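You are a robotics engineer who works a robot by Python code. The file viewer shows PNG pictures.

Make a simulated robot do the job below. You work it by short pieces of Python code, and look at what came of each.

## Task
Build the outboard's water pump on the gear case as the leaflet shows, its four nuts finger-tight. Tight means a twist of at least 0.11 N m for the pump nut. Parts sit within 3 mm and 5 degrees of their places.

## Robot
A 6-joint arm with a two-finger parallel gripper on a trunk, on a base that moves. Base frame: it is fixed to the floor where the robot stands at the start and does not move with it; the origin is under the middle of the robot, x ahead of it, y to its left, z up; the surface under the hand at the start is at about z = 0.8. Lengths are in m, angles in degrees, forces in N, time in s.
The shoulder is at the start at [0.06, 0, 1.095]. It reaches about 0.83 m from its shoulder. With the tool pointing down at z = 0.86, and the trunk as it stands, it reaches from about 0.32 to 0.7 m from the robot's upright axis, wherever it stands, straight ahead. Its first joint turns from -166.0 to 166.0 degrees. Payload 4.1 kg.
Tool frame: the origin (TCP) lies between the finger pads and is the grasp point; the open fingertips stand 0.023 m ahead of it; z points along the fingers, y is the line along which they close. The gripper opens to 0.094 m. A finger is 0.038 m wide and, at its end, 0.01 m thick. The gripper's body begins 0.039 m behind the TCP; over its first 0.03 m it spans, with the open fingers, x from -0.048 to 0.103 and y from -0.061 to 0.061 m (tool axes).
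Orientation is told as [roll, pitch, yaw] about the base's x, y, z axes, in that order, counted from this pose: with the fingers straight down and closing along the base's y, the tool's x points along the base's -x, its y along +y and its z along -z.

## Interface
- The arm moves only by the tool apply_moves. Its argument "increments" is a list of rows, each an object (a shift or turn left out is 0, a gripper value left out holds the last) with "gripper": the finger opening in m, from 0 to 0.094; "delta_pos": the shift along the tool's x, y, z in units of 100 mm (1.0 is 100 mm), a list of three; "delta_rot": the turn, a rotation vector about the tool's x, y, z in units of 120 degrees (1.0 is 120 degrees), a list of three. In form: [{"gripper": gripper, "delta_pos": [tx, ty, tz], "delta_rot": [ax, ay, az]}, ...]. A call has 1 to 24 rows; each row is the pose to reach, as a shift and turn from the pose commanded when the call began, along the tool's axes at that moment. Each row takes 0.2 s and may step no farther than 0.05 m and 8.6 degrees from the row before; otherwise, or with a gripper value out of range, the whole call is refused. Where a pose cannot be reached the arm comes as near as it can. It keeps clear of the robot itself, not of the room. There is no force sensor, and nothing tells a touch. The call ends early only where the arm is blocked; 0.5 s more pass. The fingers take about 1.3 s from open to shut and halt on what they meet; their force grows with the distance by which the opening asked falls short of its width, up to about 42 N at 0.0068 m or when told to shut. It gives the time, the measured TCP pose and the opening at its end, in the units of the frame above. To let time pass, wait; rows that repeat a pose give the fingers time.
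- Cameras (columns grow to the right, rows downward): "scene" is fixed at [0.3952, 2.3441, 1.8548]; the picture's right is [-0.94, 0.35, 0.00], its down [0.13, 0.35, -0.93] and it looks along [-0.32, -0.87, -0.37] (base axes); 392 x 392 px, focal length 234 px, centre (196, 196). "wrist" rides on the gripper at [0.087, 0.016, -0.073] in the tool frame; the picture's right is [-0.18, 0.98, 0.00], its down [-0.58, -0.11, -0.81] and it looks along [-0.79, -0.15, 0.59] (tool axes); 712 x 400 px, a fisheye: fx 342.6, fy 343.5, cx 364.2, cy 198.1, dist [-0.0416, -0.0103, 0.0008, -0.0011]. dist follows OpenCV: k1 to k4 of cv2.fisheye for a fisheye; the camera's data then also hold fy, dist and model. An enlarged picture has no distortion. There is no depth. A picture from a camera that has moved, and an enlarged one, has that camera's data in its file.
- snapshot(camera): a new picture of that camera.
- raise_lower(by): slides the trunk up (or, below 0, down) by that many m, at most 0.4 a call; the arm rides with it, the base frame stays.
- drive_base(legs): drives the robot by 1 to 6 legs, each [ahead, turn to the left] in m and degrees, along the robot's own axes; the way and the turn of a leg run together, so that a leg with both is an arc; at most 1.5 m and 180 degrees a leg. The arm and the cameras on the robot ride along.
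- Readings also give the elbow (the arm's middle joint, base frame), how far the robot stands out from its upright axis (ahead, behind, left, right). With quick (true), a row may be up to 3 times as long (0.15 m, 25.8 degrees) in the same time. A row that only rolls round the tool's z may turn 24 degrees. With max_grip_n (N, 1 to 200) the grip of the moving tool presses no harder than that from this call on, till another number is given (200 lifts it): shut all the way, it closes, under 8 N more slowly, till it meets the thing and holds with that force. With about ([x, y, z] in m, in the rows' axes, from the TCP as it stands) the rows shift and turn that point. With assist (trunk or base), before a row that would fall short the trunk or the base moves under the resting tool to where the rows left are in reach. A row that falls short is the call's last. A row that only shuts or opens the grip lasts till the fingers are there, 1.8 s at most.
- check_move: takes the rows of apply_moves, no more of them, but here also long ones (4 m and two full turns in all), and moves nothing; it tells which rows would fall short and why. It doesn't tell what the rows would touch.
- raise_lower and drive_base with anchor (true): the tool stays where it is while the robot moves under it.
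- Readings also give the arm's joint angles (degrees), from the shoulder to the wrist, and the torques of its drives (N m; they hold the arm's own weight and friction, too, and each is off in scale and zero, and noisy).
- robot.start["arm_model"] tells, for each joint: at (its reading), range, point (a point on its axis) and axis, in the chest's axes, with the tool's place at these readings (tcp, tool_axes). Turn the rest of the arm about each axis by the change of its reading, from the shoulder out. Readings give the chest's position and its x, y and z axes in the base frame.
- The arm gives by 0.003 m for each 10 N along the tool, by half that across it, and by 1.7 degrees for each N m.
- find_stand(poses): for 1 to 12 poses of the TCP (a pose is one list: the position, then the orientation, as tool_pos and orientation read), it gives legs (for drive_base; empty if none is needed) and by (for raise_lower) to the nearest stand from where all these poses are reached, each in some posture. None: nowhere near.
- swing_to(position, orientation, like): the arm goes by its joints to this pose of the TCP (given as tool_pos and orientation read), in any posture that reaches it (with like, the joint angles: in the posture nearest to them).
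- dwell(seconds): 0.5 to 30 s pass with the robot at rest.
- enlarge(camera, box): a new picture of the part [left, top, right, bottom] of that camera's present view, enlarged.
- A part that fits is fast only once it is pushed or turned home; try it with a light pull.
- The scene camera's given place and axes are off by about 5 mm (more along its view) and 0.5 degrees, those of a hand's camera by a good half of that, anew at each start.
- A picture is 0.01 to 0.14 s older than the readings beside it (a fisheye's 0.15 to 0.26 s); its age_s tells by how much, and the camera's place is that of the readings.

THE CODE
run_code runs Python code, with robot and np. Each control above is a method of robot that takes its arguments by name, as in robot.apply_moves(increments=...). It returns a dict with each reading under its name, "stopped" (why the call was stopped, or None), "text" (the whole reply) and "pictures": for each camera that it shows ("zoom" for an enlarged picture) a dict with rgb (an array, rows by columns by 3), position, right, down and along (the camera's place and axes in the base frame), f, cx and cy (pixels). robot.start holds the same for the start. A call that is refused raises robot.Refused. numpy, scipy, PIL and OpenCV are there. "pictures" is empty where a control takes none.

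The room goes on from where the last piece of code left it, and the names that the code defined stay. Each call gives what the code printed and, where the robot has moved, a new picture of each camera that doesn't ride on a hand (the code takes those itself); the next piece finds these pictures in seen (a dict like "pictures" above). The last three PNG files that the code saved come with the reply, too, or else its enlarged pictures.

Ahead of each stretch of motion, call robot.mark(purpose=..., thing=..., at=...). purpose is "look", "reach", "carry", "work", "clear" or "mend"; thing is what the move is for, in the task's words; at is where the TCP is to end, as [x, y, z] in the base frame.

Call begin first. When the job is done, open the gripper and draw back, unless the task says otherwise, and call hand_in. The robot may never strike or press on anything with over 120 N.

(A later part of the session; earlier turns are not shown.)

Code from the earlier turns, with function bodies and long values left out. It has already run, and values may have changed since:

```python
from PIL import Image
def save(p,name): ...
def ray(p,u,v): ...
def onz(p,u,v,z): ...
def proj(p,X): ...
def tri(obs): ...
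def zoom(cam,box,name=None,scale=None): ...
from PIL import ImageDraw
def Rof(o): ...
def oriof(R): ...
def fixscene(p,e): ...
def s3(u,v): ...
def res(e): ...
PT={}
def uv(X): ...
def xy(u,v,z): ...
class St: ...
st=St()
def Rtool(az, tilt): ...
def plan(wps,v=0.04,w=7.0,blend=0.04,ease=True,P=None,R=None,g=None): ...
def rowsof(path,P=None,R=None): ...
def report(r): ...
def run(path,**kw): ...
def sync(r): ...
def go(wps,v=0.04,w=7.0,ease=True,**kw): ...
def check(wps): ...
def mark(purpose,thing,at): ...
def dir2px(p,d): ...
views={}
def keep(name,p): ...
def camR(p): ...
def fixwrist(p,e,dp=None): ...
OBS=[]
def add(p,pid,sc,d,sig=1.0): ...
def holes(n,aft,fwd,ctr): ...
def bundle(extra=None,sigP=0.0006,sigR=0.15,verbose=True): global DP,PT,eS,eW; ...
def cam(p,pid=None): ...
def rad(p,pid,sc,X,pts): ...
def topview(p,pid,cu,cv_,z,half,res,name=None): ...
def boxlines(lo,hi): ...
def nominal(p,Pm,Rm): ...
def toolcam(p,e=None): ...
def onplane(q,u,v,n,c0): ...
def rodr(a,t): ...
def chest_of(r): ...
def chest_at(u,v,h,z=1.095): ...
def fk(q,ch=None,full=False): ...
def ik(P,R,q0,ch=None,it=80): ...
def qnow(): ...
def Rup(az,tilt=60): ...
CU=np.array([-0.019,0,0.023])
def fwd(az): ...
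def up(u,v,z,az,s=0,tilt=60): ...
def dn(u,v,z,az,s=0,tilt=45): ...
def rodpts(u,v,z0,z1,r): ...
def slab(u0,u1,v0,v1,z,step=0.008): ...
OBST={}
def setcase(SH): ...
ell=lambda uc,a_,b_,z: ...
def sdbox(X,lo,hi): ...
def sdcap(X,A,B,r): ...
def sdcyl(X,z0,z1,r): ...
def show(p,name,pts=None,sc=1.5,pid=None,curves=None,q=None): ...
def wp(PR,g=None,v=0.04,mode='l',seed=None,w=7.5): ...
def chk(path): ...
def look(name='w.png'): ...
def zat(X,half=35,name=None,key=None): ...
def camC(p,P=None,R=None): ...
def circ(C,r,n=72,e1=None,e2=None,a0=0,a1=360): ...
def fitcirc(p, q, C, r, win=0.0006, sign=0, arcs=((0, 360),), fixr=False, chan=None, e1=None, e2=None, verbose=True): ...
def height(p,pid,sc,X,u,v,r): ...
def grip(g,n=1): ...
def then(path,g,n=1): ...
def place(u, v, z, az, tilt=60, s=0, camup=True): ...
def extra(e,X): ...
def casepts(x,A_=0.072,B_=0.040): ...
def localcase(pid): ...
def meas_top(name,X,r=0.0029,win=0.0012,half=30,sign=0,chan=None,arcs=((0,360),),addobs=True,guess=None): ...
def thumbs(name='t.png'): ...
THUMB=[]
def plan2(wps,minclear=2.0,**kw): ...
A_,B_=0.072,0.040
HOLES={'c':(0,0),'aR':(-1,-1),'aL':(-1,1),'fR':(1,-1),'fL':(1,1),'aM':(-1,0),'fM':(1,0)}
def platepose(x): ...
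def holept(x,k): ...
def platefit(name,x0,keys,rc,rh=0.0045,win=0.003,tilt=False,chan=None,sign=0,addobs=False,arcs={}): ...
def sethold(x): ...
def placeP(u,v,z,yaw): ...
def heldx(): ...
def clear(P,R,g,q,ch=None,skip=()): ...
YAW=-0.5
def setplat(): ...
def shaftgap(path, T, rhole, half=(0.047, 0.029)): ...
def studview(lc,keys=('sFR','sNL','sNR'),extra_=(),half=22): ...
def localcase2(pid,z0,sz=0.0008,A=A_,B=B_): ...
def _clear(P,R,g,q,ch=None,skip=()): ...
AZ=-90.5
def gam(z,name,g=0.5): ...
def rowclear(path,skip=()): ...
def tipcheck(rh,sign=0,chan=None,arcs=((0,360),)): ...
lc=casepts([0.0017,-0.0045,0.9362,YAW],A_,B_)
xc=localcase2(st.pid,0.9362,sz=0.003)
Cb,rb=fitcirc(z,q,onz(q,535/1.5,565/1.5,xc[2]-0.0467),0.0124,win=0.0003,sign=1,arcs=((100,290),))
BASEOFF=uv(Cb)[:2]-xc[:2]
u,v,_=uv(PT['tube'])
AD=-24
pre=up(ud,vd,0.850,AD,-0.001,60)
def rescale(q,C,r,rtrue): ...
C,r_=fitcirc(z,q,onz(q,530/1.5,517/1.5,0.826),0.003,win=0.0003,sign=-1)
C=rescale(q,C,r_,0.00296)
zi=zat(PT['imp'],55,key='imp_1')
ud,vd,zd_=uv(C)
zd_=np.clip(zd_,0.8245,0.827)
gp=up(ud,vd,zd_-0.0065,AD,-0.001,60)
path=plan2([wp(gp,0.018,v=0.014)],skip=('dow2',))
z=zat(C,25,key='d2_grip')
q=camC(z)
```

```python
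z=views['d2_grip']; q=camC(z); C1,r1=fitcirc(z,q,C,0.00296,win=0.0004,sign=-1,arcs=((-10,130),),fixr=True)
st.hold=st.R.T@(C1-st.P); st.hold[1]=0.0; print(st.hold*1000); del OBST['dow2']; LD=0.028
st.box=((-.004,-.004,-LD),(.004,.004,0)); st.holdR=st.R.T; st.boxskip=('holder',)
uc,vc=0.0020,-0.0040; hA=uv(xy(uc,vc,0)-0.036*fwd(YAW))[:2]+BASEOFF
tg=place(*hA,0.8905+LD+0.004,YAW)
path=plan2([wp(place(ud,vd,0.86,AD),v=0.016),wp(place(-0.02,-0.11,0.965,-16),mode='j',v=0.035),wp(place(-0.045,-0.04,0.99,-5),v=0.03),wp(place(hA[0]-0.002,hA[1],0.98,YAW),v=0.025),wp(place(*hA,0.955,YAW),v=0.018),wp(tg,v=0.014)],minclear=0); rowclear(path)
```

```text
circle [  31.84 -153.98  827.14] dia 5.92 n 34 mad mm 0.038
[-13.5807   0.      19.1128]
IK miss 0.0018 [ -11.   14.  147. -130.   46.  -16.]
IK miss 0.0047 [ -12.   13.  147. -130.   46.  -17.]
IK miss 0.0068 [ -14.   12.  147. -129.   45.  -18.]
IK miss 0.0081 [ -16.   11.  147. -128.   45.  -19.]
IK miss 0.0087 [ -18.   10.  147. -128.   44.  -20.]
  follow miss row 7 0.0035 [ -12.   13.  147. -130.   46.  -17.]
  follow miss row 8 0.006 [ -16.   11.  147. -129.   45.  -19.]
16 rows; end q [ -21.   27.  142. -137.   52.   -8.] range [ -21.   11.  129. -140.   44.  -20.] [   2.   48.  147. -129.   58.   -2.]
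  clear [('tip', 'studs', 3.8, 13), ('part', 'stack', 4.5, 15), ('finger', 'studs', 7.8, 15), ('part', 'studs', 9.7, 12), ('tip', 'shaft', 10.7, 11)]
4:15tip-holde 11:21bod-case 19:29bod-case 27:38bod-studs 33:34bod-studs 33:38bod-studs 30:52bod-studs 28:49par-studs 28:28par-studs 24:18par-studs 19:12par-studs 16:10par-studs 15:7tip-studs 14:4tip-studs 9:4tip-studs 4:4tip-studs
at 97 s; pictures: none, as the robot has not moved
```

```python
path=plan2([wp(place(ud,vd,0.86,AD),v=0.016),wp(place(-0.005,-0.105,0.965,-26),mode='j',v=0.035),wp(place(-0.036,-0.035,0.987,-24),v=0.03),wp(place(hA[0]-0.001,hA[1],0.978,-12),v=0.022),wp(place(*hA,0.957,YAW),v=0.014),wp(tg,v=0.014)],minclear=3); rowclear(path); chk(path)
```

```text
16 rows; end q [ -21.   27.  142. -137.   52.   -8.] range [ -25.   17.  129. -140.   47.  -28.] [   2.   48.  143. -102.   58.   -2.]
  clear [('tip', 'studs', 3.8, 13), ('part', 'stack', 4.5, 15), ('finger', 'studs', 7.8, 15), ('tip', 'shaft', 9.5, 10), ('part', 'studs', 9.7, 11)]
5:15tip-holde 12:22bod-case 21:30bod-case 29:32bod-studs 35:27bod-studs 34:34bod-studs 31:31bod-shaft 30:27bod-shaft 27:19par-studs 21:11tip-shaft 13:10tip-shaft 11:10par-studs 13:8tip-studs 14:4tip-studs 10:4tip-studs 4:4tip-studs
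every row is in reach
at 97 s; pictures: scene
```

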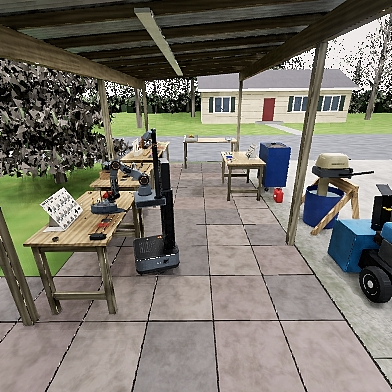

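```python
mark('carry','dowel',tg[0]); r=run(path); look()
lc=casepts([uc,vc,0.9368,YAW],A_,B_)
for k in ('sNR','sNL','sFR'): meas_top(k,lc[k],win=0.002)
xc=localcase2(st.pid,0.9368,sz=0.003); thumbs()
z=zat(xy(*hA,0.89),90,key='d2_hole'); q=camC(z); xb_=[*(xc[:2]+BASEOFF),xc[2]-0.0467,xc[3],0,0]
show(z,'z1.png',q=q,curves=[circ(holept(xb_,k),0.00457,30) for k in HOLES if k!='c']+[circ(holept(xb_,'c'),0.0124),circ(st.P+st.R@st.hold,0.00296,24)])
S=zoom('scene',[98,194,118,214],'z2.png',2.5)
```

```text
t 100.4 uv [-0.0443 -0.0021  0.9452] err mm [-0.5  0.9  1.4] deg [-0.07 -0.19 -0.24] w 0.0068 stop None
  q [-21.0, 27.0, 0.0, 142.2, -136.8, 52.0, -8.5] tq [-0.28, -13.46, 0.27, -2.9, -0.1, 1.03, -0.03] chest [0.0504, -0.0976, 1.096]
pid 36 cam-based tool minus cmd mm [-0.2  1.9  0.8] deg [-0.07 -0.14 -0.28]
sNR [-34.   -24.48 936.8 ] dia 5.89 moved [ 0.17 -0.8 ]
sNL [-31.88  18.37 936.8 ] dia 5.87 moved [1.94 2.05]
sFR [ 37.61 -24.77 936.8 ] dia 5.9 moved [-0.21 -0.46]
local case [  2.54  -4.07 937.31] -1.58 res [-30.8   1.5  27.8  14.3   4.6 -16.1  -5.4   0.2]
at 100 s; pictures: scene, t.png, z1.png, z2.png
```

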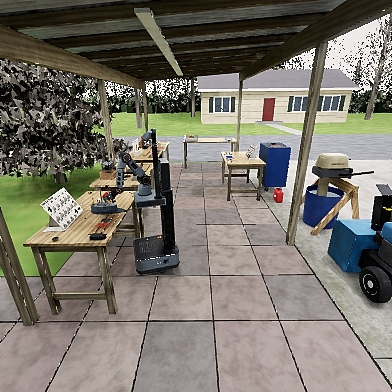

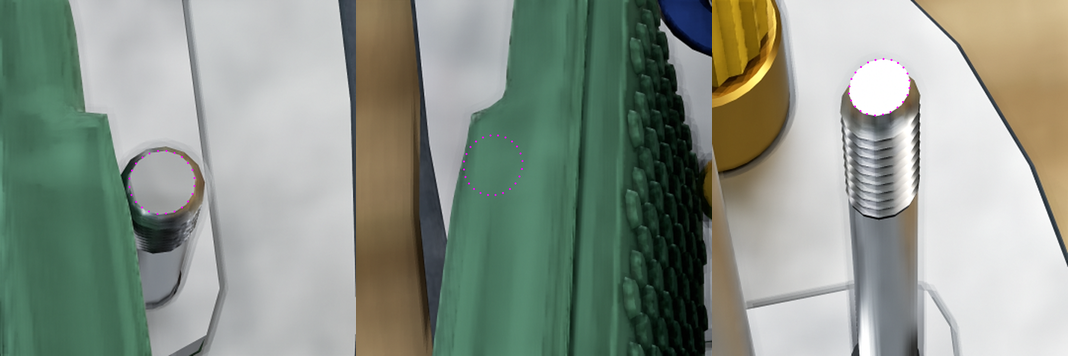

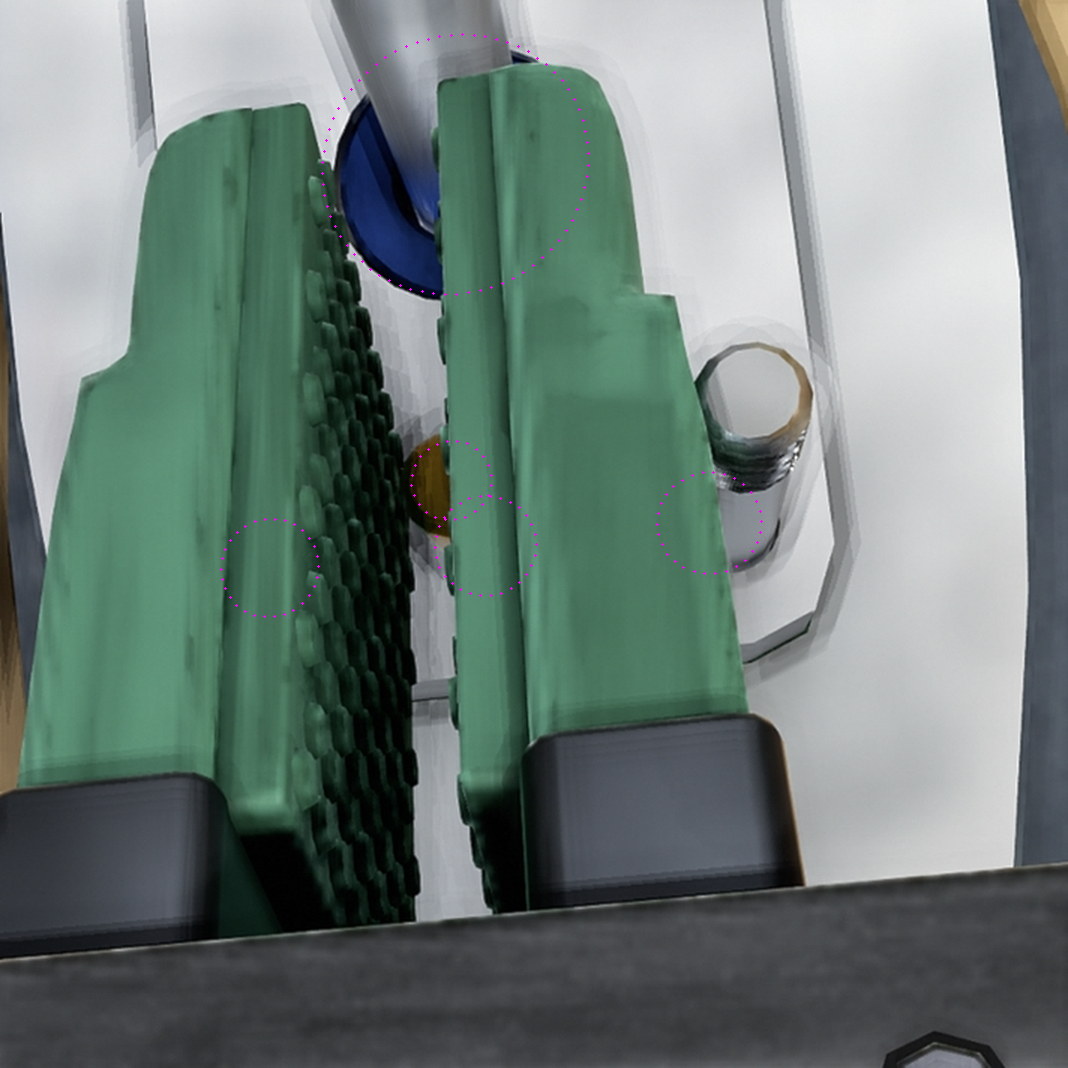

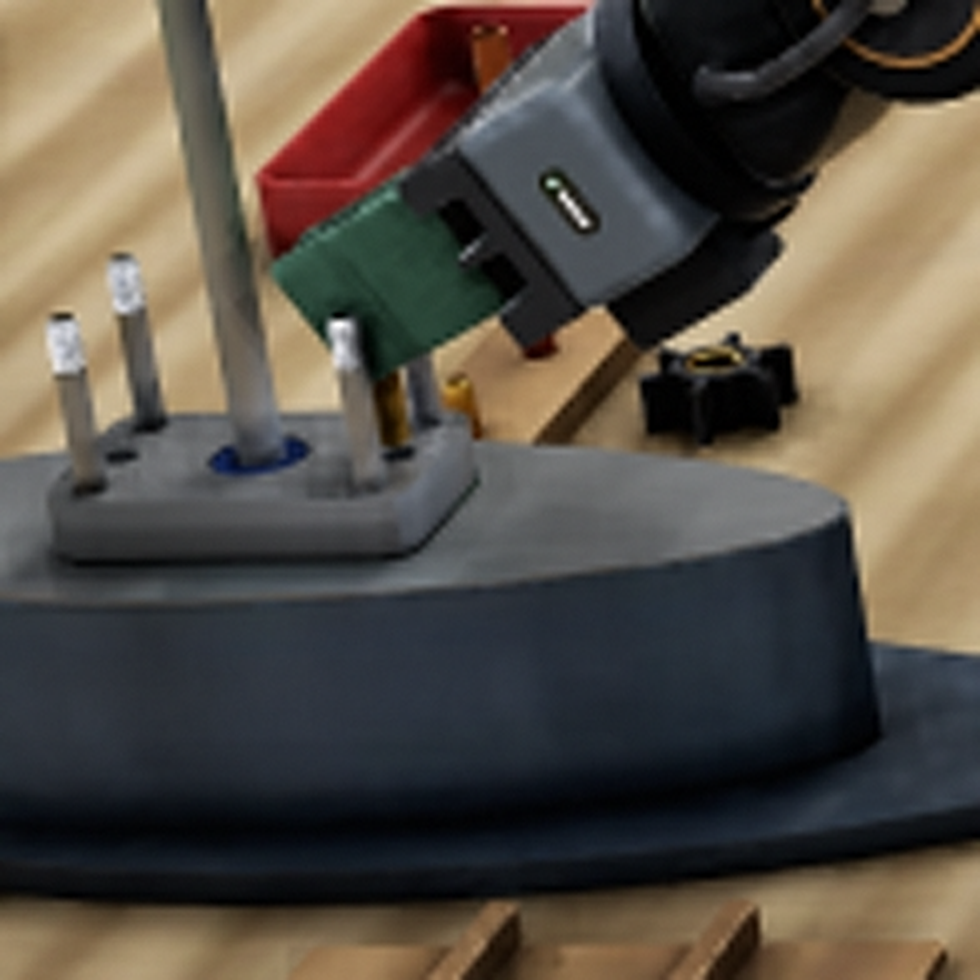

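```python
OBS[:]=[o for o in OBS if not(o[1]==st.pid and o[2]=='sNL')]
xc=localcase2(st.pid,0.9368,sz=0.003)
xb_=np.array([*(xc[:2]+BASEOFF),xc[2]-0.0467,xc[3],0,0])
ims=[]
for k in ('aR','fR','fM','c'):
    z=zat(holept(xb_,k),22 if k!='c' else 34,key='h_'+k); q=camC(z); im=Image.fromarray(z['rgb']); d=ImageDraw.Draw(im)
    for u,v in proj(q,circ(holept(xb_,k),0.00457 if k!='c' else 0.0124,40)): d.ellipse([u-1.5,v-1.5,u+1.5,v+1.5],fill='magenta')
    ims.append(np.array(im))
Image.fromarray(np.vstack([np.hstack(ims[:2]),np.hstack(ims[2:])])).save('z1.png')
print('hole',uv(holept(xb_,'aM'))*1000,'dowel',uv(st.P+st.R@st.hold)*1000)
```

```text
local case [  2.24  -4.68 936.15] -0.25 res [-0.2  0.   0.2 -0.   1.3 -0.2]
hole [-33.7166  -3.9389 889.4462] dowel [-33.9585  -3.1051 922.5   ]
at 100 s; pictures: z1.png
```

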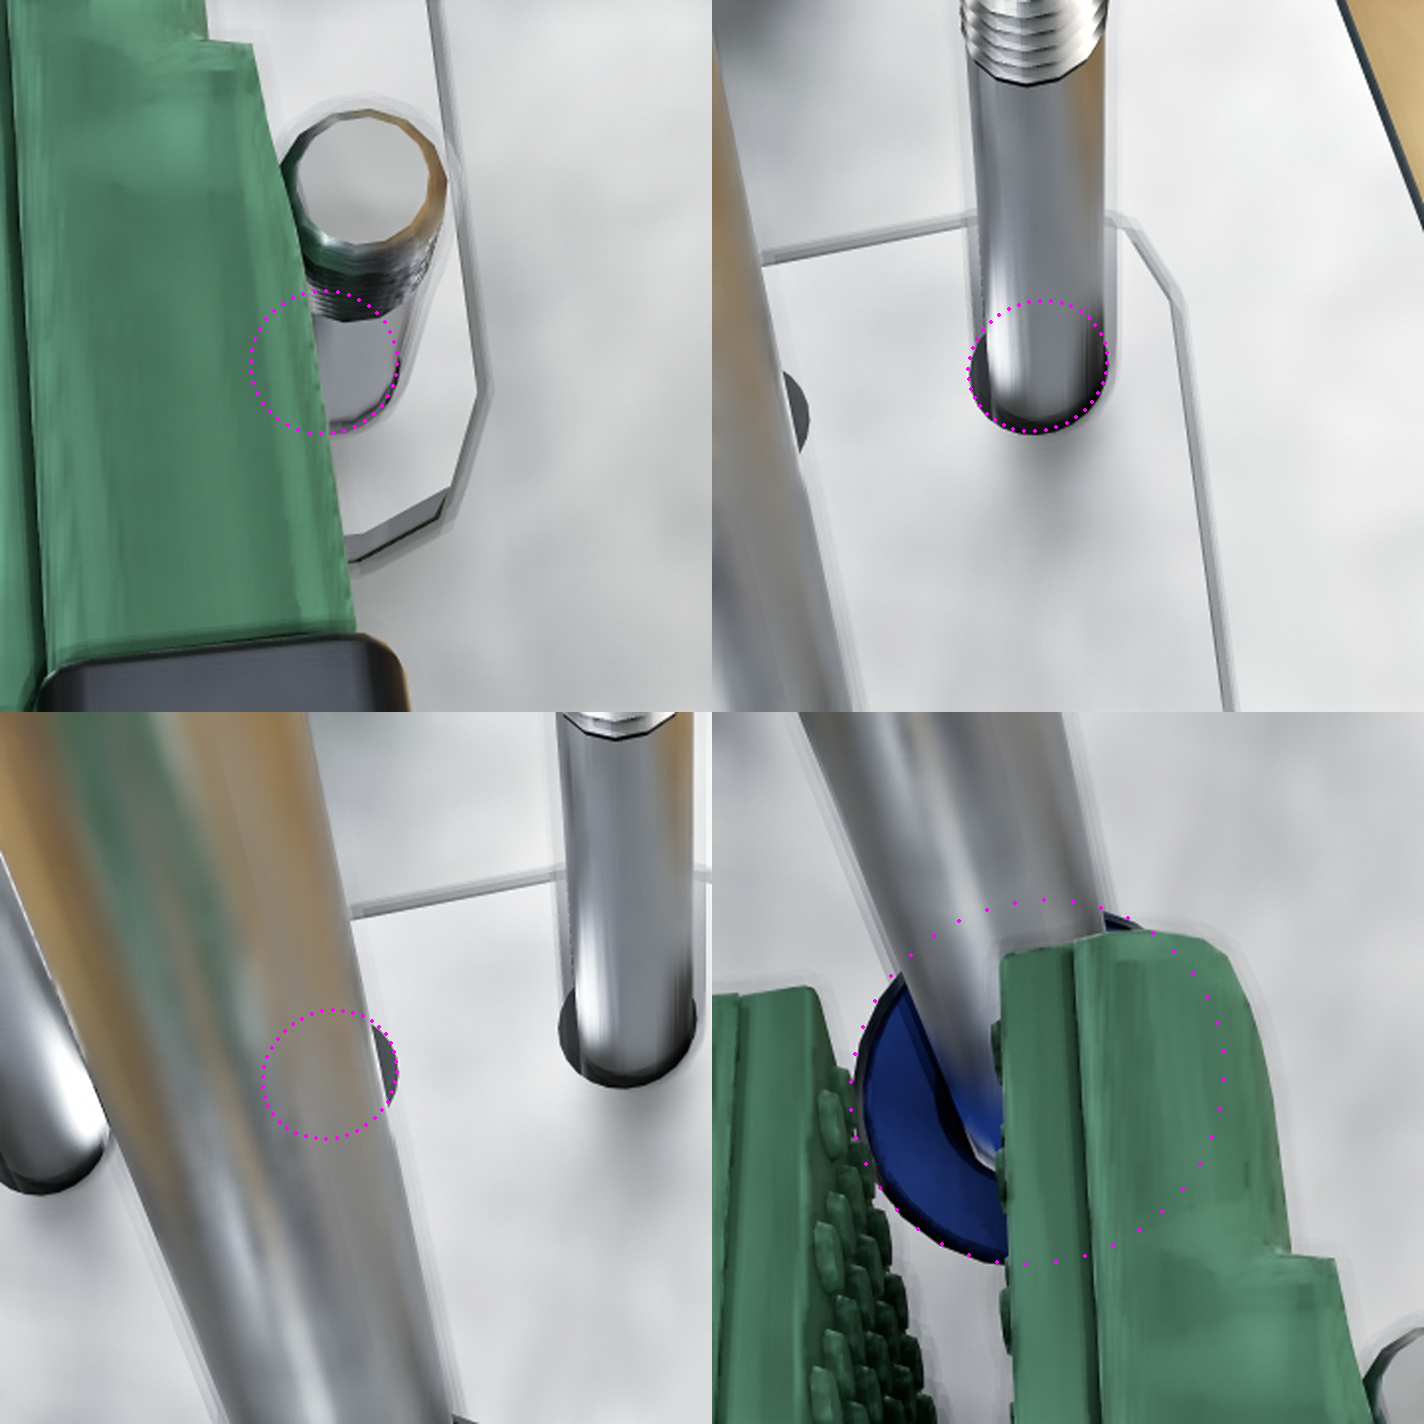

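```python
hA=np.array([-0.0336,-0.0041]); st.boxskip=('stack','case')
f1=place(*hA,0.9218,YAW); tg=place(*hA,0.9075,YAW)
path=[(f1[0],f1[1],st.g)]+plan2([wp(place(*hA,0.916,YAW),v=0.004),wp(tg,v=0.007)],start=(f1[0],f1[1],st.g,qnow()),minclear=0)
mark('carry','dowel',tg[0]); r=run(path); look()
z=zat(st.P+st.R@st.hold,25,key='d2_in'); q=camC(z); show(z,'z1.png',q=q,curves=[circ(st.P+st.R@st.hold,0.00296,24)])
S=zoom('scene',[98,194,118,214],'z2.png',2.5)
```

```text
5 rows; end q [ -21.   31.  141. -139.   54.   -6.] range [ -21.   28.  141. -139.   52.   -8.] [ -21.   31.  142. -138.   54.   -6.]
  clear [('finger', 'studs', 2.0, 4), ('tip', 'studs', 4.2, 0), ('part', 'studs', 10.1, 0), ('block', 'studs', 26.2, 4), ('bump', 'case', 33.7, 4)]
t 101.9 uv [-0.045  -0.0036  0.9301] err mm [-1.7  0.4  1.3] deg [-0.07 -0.19 -0.24] w 0.0068 stop None
  q [-20.8, 30.3, 0.0, 141.7, -138.4, 54.1, -6.1] tq [-0.99, -13.42, 0.04, -2.65, -0.26, 0.95, 0.04] chest [0.0502, -0.0977, 1.096]
pid 37 cam-based tool minus cmd mm [-0.7  1.6  0.2] deg [-0.05 -0.21 -0.21]
at 102 s; pictures: scene, w.png, z1.png, z2.png
```

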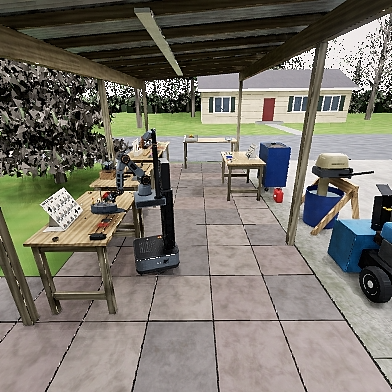

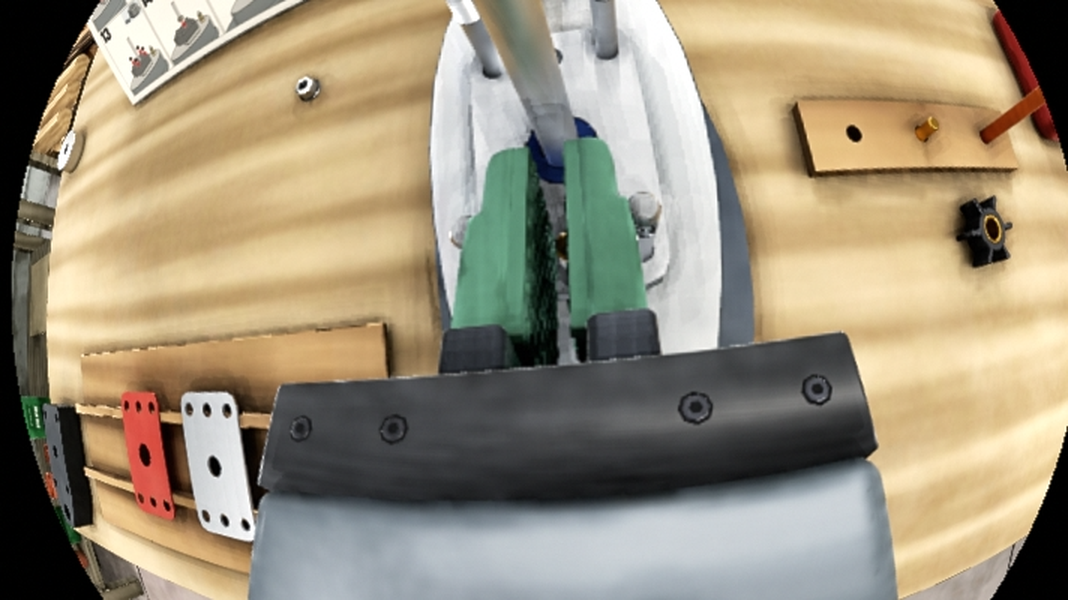

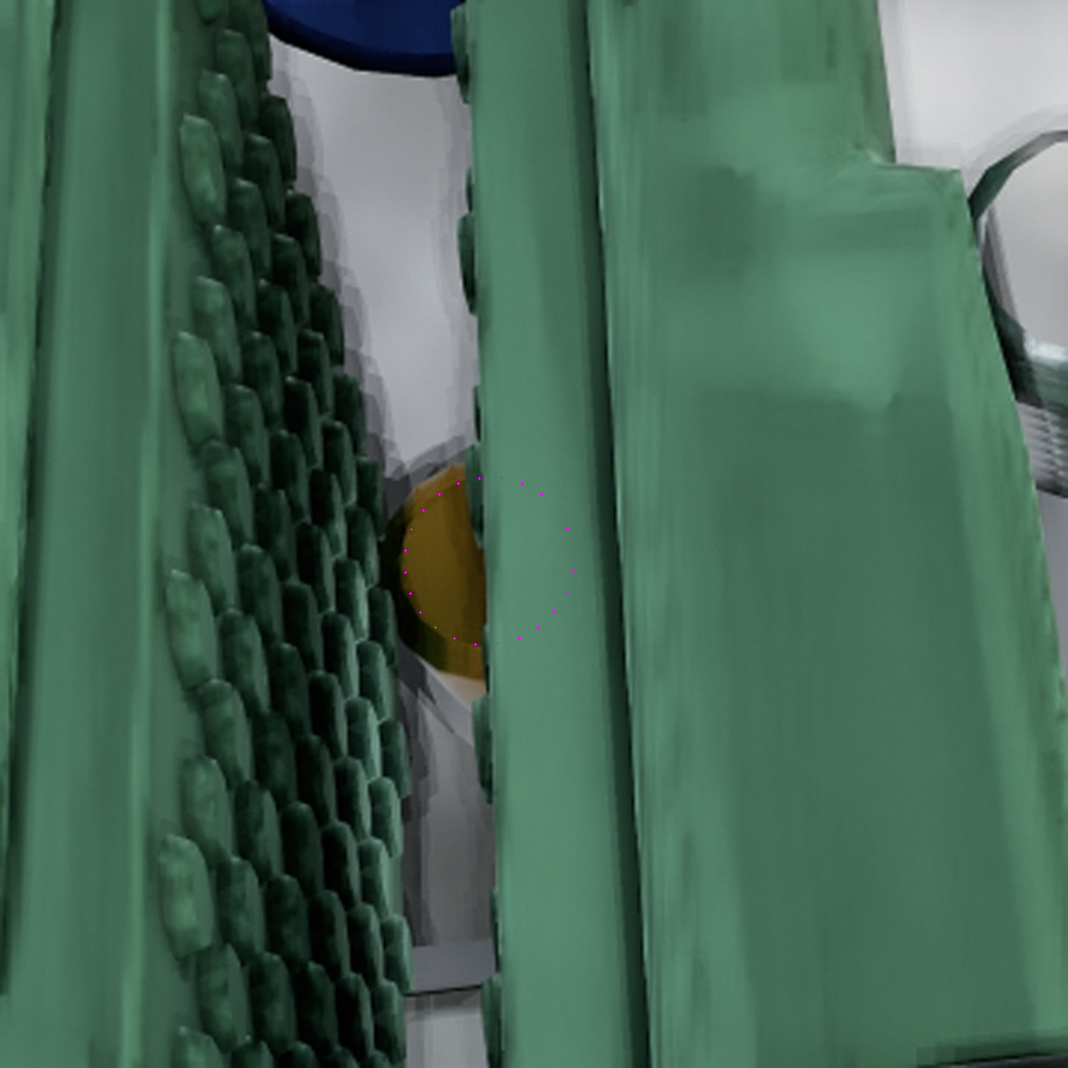

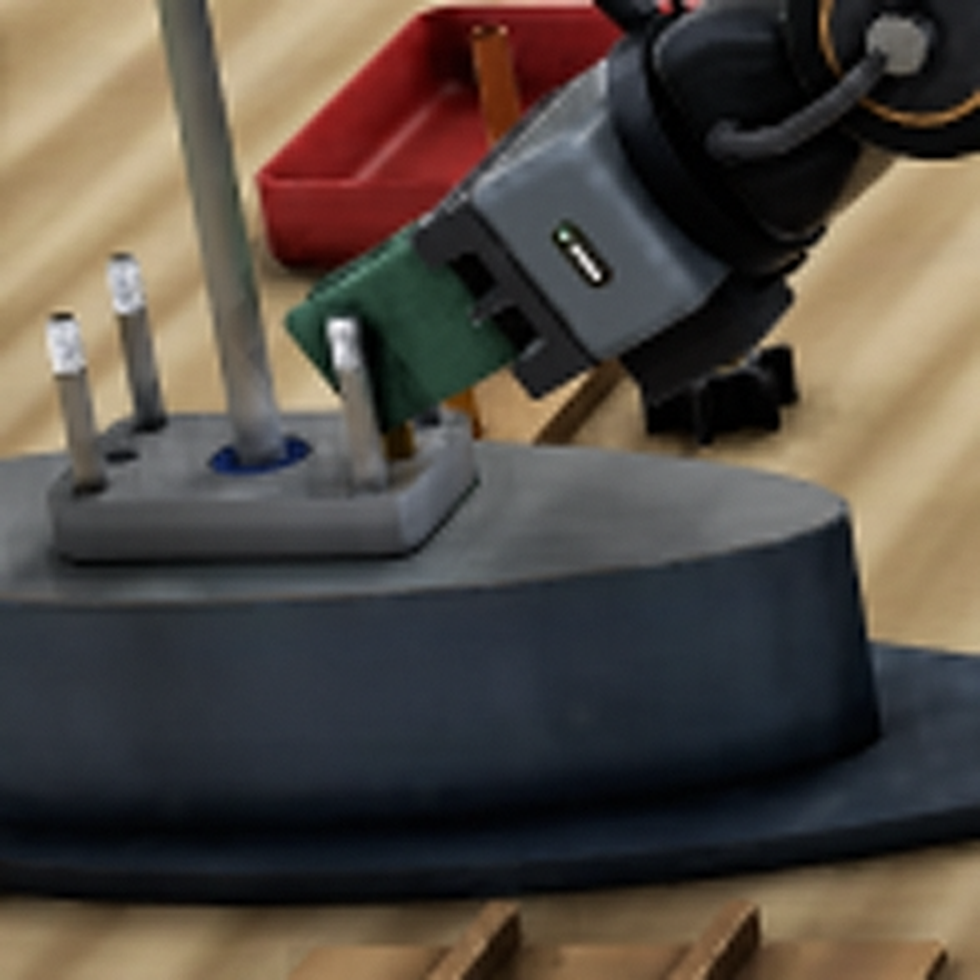

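```python
st.box=None
hF=np.array([uc+0.036,vc+0.0002])
for dz in (0,0.06):
    ch=(st.chest[0]+[0,0,dz],st.chest[1])
    for th in (42,45,48,51):
        out=[]
        for zc in (0.945,0.925,0.909):
            P,R=up(*hF,zc,-180.5,-0.001,th); q,e=ik(P,R,[0,45,60,10,105,0],ch,200); out.append((q[[2,3,4,5]].round(0).tolist(),round(e*1000,1),clear(P,R,0.007,q,ch)[:2] if zc<0.91 else [c_ for c_ in clear(P,R,0.007,q,ch) if c_[1] in('camera','fore','wrist')][0]))
        print(dz,th,out)
```

```text
0 42 [([62.0, 11.0, 102.0, 15.0], np.float64(0.0), (20.0, 'camera', 'shaft')), ([62.0, 11.0, 100.0, 14.0], np.float64(0.0), (2.7, 'camera', 'shaft')), ([62.0, 11.0, 98.0, 14.0], np.float64(0.0), [(-0.2, 'finger', 'studs'), (0.9, 'camera', 'shaft')])]
0 45 [([59.0, 12.0, 106.0, 15.0], np.float64(0.0), (23.8, 'camera', 'shaft')), ([59.0, 12.0, 104.0, 14.0], np.float64(0.0), (9.2, 'camera', 'shaft')), ([59.0, 12.0, 102.0, 14.0], np.float64(0.0), [(0.4, 'finger', 'studs'), (2.5, 'tip', 'studs')])]
0 48 [([55.0, 13.0, 109.0, 15.0], np.float64(0.0), (28.5, 'camera', 'shaft')), ([55.0, 12.0, 108.0, 15.0], np.float64(0.0), (16.3, 'camera', 'shaft')), ([55.0, 12.0, 106.0, 14.0], np.float64(0.0), [(1.1, 'finger', 'studs'), (2.5, 'tip', 'studs')])]
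0 51 [([52.0, 13.0, 113.0, 16.0], np.float64(0.0), (33.8, 'camera', 'shaft')), ([51.0, 13.0, 112.0, 15.0], np.float64(0.0), (23.5, 'camera', 'shaft')), ([51.0, 13.0, 111.0, 15.0], np.float64(0.0), [(1.9, 'finger', 'studs'), (2.5, 'tip', 'studs')])]
0.06 42 [([62.0, 11.0, 96.0, 14.0], np.float64(0.0), (20.0, 'camera', 'shaft')), ([61.0, 11.0, 95.0, 13.0], np.float64(0.0), (2.7, 'camera', 'shaft')), ([60.0, 11.0, 94.0, 13.0], np.float64(0.0), [(-0.2, 'finger', 'studs'), (0.9, 'camera', 'shaft')])]
0.06 45 [([58.0, 12.0, 101.0, 14.0], np.float64(0.0), (23.8, 'camera', 'shaft')), ([57.0, 12.0, 99.0, 13.0], np.float64(0.0), (9.2, 'camera', 'shaft')), ([56.0, 12.0, 98.0, 13.0], np.float64(0.0), [(0.4, 'finger', 'studs'), (2.5, 'tip', 'studs')])]
0.06 48 [([54.0, 12.0, 105.0, 14.0], np.float64(0.0), (28.5, 'camera', 'shaft')), ([53.0, 12.0, 103.0, 14.0], np.float64(0.0), (16.3, 'camera', 'shaft')), ([51.0, 12.0, 103.0, 14.0], np.float64(0.0), [(1.1, 'finger', 'studs'), (2.5, 'tip', 'studs')])]
0.06 51 [([50.0, 13.0, 109.0, 14.0], np.float64(0.0), (33.8, 'camera', 'shaft')), ([48.0, 13.0, 108.0, 14.0], np.float64(0.0), (23.5, 'camera', 'shaft')), ([47.0, 13.0, 107.0, 14.0], np.float64(0.0), [(1.9, 'finger', 'studs'), (2.5, 'tip', 'studs')])]
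at 102 s; pictures: none, as the robot has not moved
```

```python
TH=48; AD=-140; ud,vd,_=uv(C1 if False else PT['dow1']); ud,vd=0.0310,-0.2038
pre=up(ud,vd,0.850,AD,-0.001,TH)
cn=uv(st.P+st.R@CU)
path=plan2([wp(up(cn[0],cn[1],0.942,YAW),0.0105,v=0.018),wp(up(-0.036,-0.02,0.965,-20,0,58),v=0.025),wp(up(-0.02,-0.13,0.97,-45,0,55),0.02),wp(up(0.02,-0.20,0.96,-100,0,50),0.02),wp(up(ud,vd,0.89,AD,0,TH)),wp(pre,v=0.02)],start=(st.P,st.R,0.0105,qnow()),minclear=-1); rowclear(path); chk(path)
gp=up(ud,vd,0.8205,AD,-0.001,TH); print(clear(*gp,0.02,ik(*gp,st.qend)[0])[:5])
```

```text
25 rows; end q [ 11.  61.  75. -25.  87. -23.] range [ -24.   18.   75. -138.   48.  -40.] [ 11.  61. 143. -25.  88.  -7.]
  clear [('wrist', 'shaft', -5.7, 13), ('tip', 'studs', -0.4, 2), ('finger', 'studs', 1.9, 0), ('fore', 'shaft', 5.3, 13), ('tip', 'shaft', 7.6, 4)]
Traceback (most recent call last):
  File "code77", line 5, in <module>
    path=plan2([wp(up(cn[0],cn[1],0.942,YAW),0.0105,v=0.018),wp(up(-0.036,-0.02,0.965,-20,0,58),v=0.025),wp(up(-0.02,-0.13,0.97,-45,0,55),0.02),wp(up(0.02,-0.20,0.96,-100,0,50),0.02),wp(up(ud,vd,0.89,AD,0,TH)),wp(pre,v=0.02)],start=(st.P,st.R,0.0105,qnow()),minclear=-1); rowclear(path); chk(path)
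  File "code28", line 18, in plan2
    assert not bad,bad
           ^^^^^^^
AssertionError: [(('wrist', 'shaft'), (-5.7, 13))]
at 102 s; pictures: none, as the robot has not moved
```

```python
def byW(u,v,z,az,tilt,camup=True):
    R=Rup(az,tilt) if camup else Rtool(az,tilt); return xy(u,v,z)+0.177*R[:,2],R
path=plan2([wp(up(cn[0],cn[1],0.953,-2),0.0105,v=0.02),wp(up(-0.036,-0.025,0.972,-20,0,58),v=0.025),wp(byW(-0.13,-0.10,1.09,-45,54),0.02),wp(byW(0.0,-0.13,1.085,-95,50),0.02),wp(up(ud,vd,0.895,AD,0,TH)),wp(pre,v=0.02)],start=(st.P,st.R,0.0105,qnow()),minclear=0); rowclear(path); chk(path)
gp=up(ud,vd,0.8205,AD,-0.001,TH); print(clear(*gp,0.02,ik(*gp,st.qend)[0])[:5])
```

```text
27 rows; end q [ 11.  61.  75. -25.  87. -23.] range [ -23.   16.   75. -138.   46.  -38.] [ 11.  61. 143. -25.  89.  -7.]
  clear [('tip', 'studs', 0.5, 0), ('finger', 'studs', 2.0, 0), ('tip', 'shaft', 7.6, 4), ('tip', 'tube', 16.4, 19), ('tip', 'dow1', 23.0, 26)]
5:0tip-studs 14:0tip-studs 19:2tip-studs 15:9tip-shaft 11:8tip-shaft 15:16tip-shaft 28:34tip-studs 39:45bod-shaft 39:68bod-studs 39:92bod-studs 28:90tip-tube 15:77tip-tube 10:67tip-tube 10:57tip-tube 10:49tip-tube 10:42tip-tube 9:38tip-tube 7:32tip-tube 13:23tip-tube 15:16tip-tube 15:17tip-tube 15:20tip-tube 15:23tip-tube 15:23tip-tube 18:23tip-tube 14:23tip-tube 5:23tip-dow1
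every row is in reach
[(5.0, 'tip', 'dow1'), (17.3, 'finger', 'dow1'), (22.7, 'tip', 'bench'), (34.3, 'bump', 'holder'), (42.6, 'block', 'holder')]
at 102 s; pictures: scene
```

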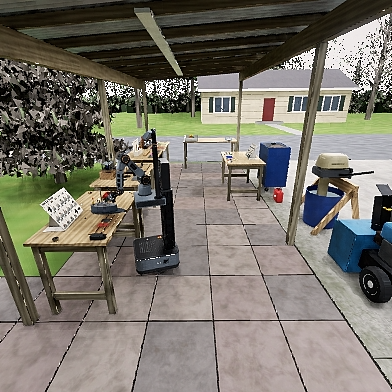

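```python
mark('clear','dowel',st.P); run(grip(0.0105))
mark('reach','dowel',pre[0]); r=run(path); look()
C,r_=meas_top('dow1',xy(ud,vd,0.8265),r=0.00298,win=0.0025,sign=-1); q=camC(views['tmp']); C=rescale(q,C,r_,0.00296); print(uv(C)*1000); thumbs()
S=zoom('scene',[98,194,118,214],'z2.png',2.5)
```

```text
t 102.5 uv [-0.0456 -0.0034  0.931 ] err mm [-2.3  0.7  2.2] deg [-0.06 -0.3  -0.15] w 0.0105 stop None
  q [-20.9, 30.2, 0.0, 141.8, -138.4, 54.1, -6.0] tq [0.63, -13.5, 0.07, -3.47, -0.19, 0.94, 0.01] chest [0.05, -0.0976, 1.0961]
t 108.9 uv [ 0.0327 -0.1995  0.8807] err mm [-0.9  2.1  1.2] deg [-0.1   0.28 -0.04] w 0.0195 stop None
  q [11.4, 60.8, 0.0, 75.5, -25.2, 86.8, -23.2] tq [-0.25, -21.54, 0.08, -4.74, -0.3, 0.79, 0.04] chest [0.0503, -0.0977, 1.096]
pid 38 cam-based tool minus cmd mm [-1.   0.5  1.1] deg [-0.04  0.34  0.12]
dow1 [  29.73 -202.95  826.5 ] dia 6.84 moved [-1.27  0.85]
[  28.6409 -201.8063  849.2034]
at 109 s; pictures: scene, w.png, t.png, z2.png
```

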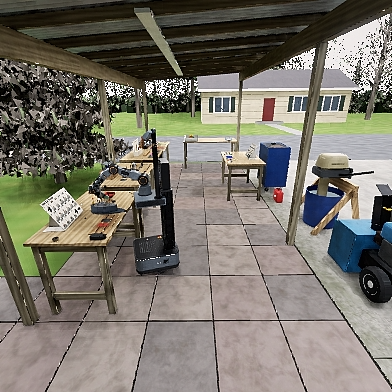

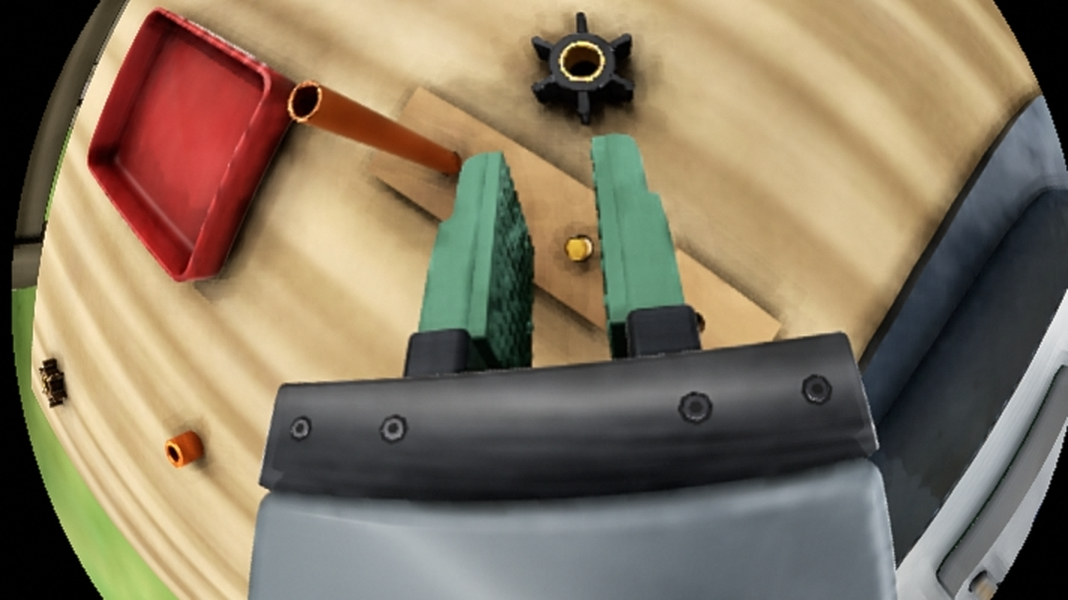

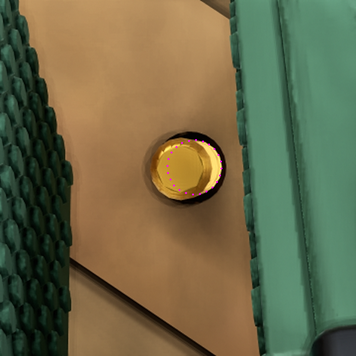

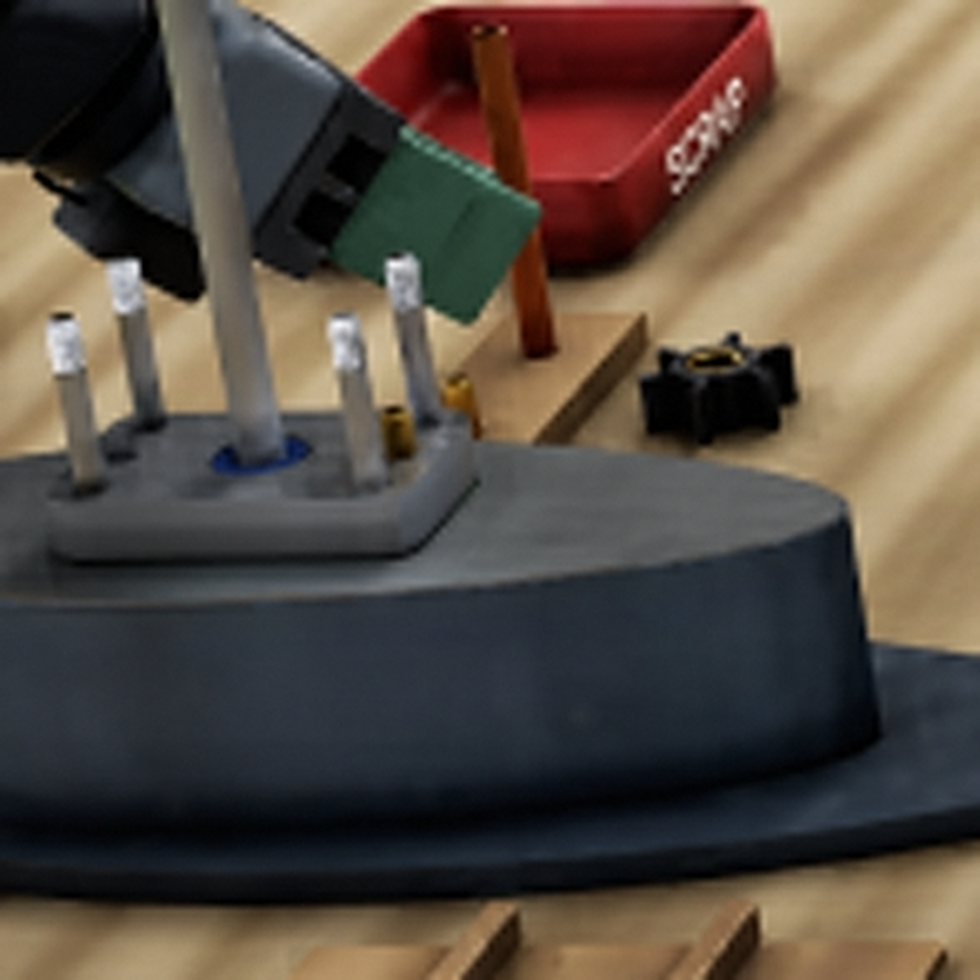

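```python
OBS.pop()
z=zat(xy(ud,vd,0.8265),20,key='d1_pre'); q=camC(z)
C,r_=fitcirc(z,q,xy(ud,vd,0.8265),0.00298,win=0.0005,sign=-1); show(z,'z1.png',q=q,curves=[circ(C,r_,24)])
zi=zat(PT['imp'],50,key='imp_2'); show(zi,'z2.png',['imp'],q=camC(zi))
```

```text
circle [  30.69 -204.39  826.5 ] dia 5.93 n 100 mad mm 0.048
{'imp': (526, 513)}
at 109 s; pictures: z1.png, z2.png
```

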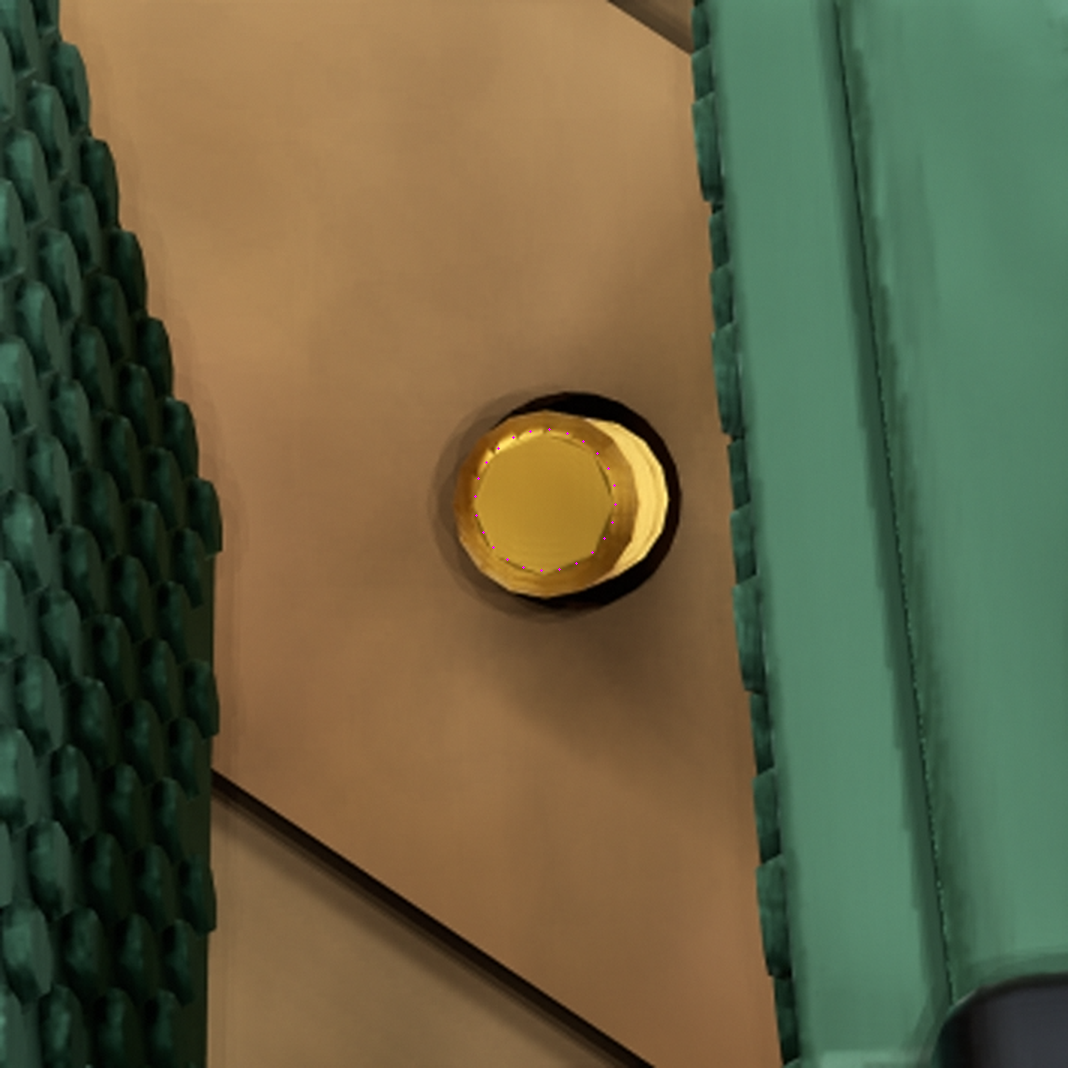

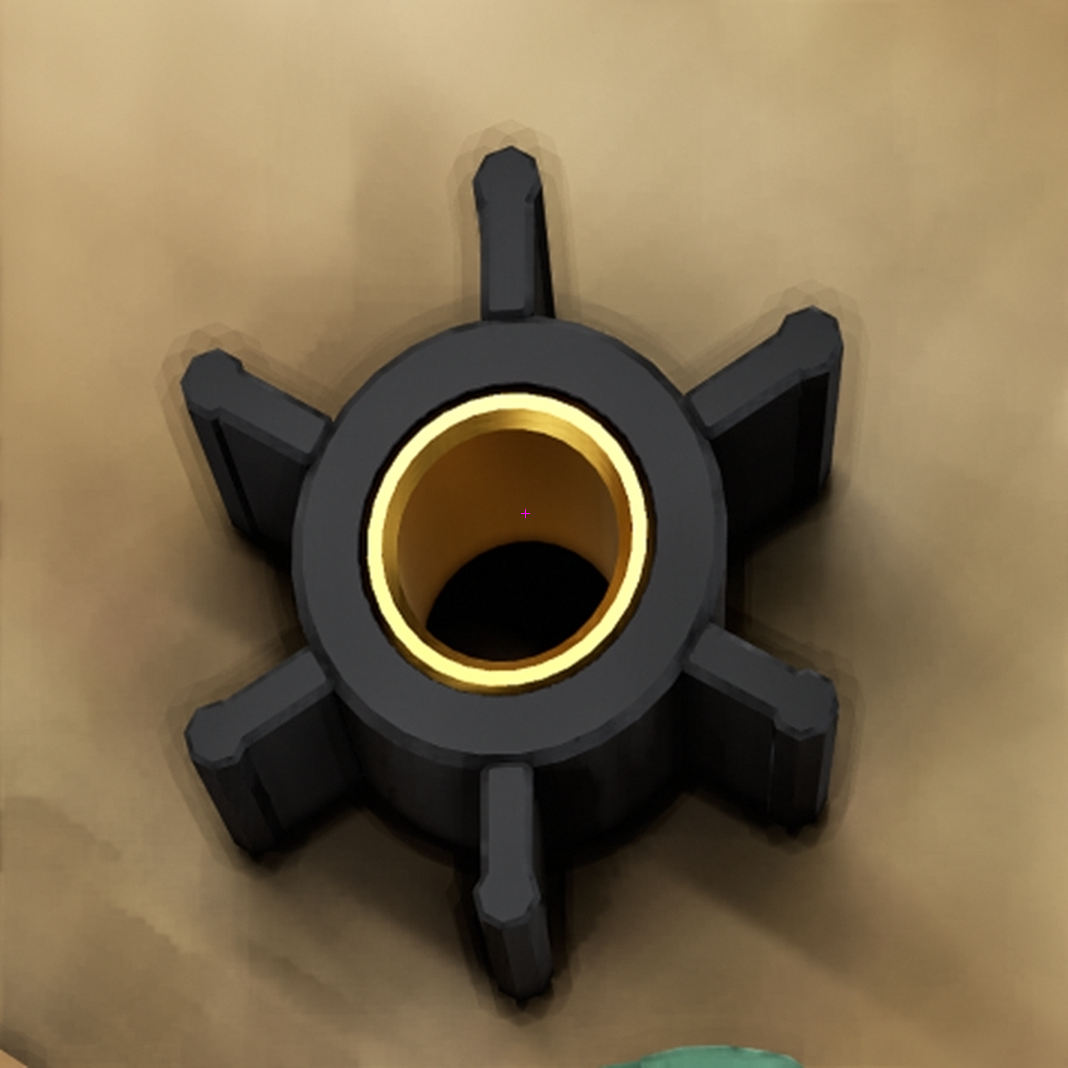

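```python
add(z,z['pid'],1,{'dow1':proj(q,C)},1.0); add(zi,zi['pid'],1.5,{'imp':(508,539)},1.0); add(views['imp_1'],views['imp_1']['pid'],1.5,{'imp':(444,529)},1.0)
ud,vd,_=uv(C); gp=up(ud,vd,0.8210,AD,-0.0003,TH)
path=plan2([wp(gp,0.018,v=0.014)],skip=('dow1',))
mark('reach','dowel',gp[0]); r=run(then(path,0.003)); look(None)
z=zat(C,20,key='d1_grip'); q=camC(z)
C1,r1=fitcirc(z,q,C,0.00296,win=0.0005,sign=-1,arcs=((-130,30),),fixr=True); show(z,'z1.png',q=q,curves=[circ(C1,0.00296,24)])
```

```text
4 rows; end q [ 11.  65.  73. -25.  85. -22.] range [ 11.  62.  73. -25.  85. -23.] [ 11.  65.  75. -25.  86. -22.]
  clear [('tip', 'holder', 11.2, 3), ('tip', 'bench', 23.2, 3), ('tip', 'tube', 23.9, 1), ('finger', 'holder', 25.8, 3), ('finger', 'tube', 32.4, 0)]
t 110.8 uv [ 0.0328 -0.2012  0.8502] err mm [-1.   0.6 -0.3] deg [0.06 0.02 0.19] w 0.0068 stop None
  q [11.5, 64.4, 0.0, 73.8, -25.2, 84.6, -22.6] tq [-0.63, -20.87, -0.17, -4.9, -0.36, 0.86, 0.03] chest [0.0503, -0.0977, 1.096]
pid 39 cam-based tool minus cmd mm [-1.2  1.1  0.9] deg [ 0.24 -0.06  0.05]
circle [  30.81 -204.56  826.5 ] dia 5.92 n 46 mad mm 0.04
at 111 s; pictures: scene, z1.png
```

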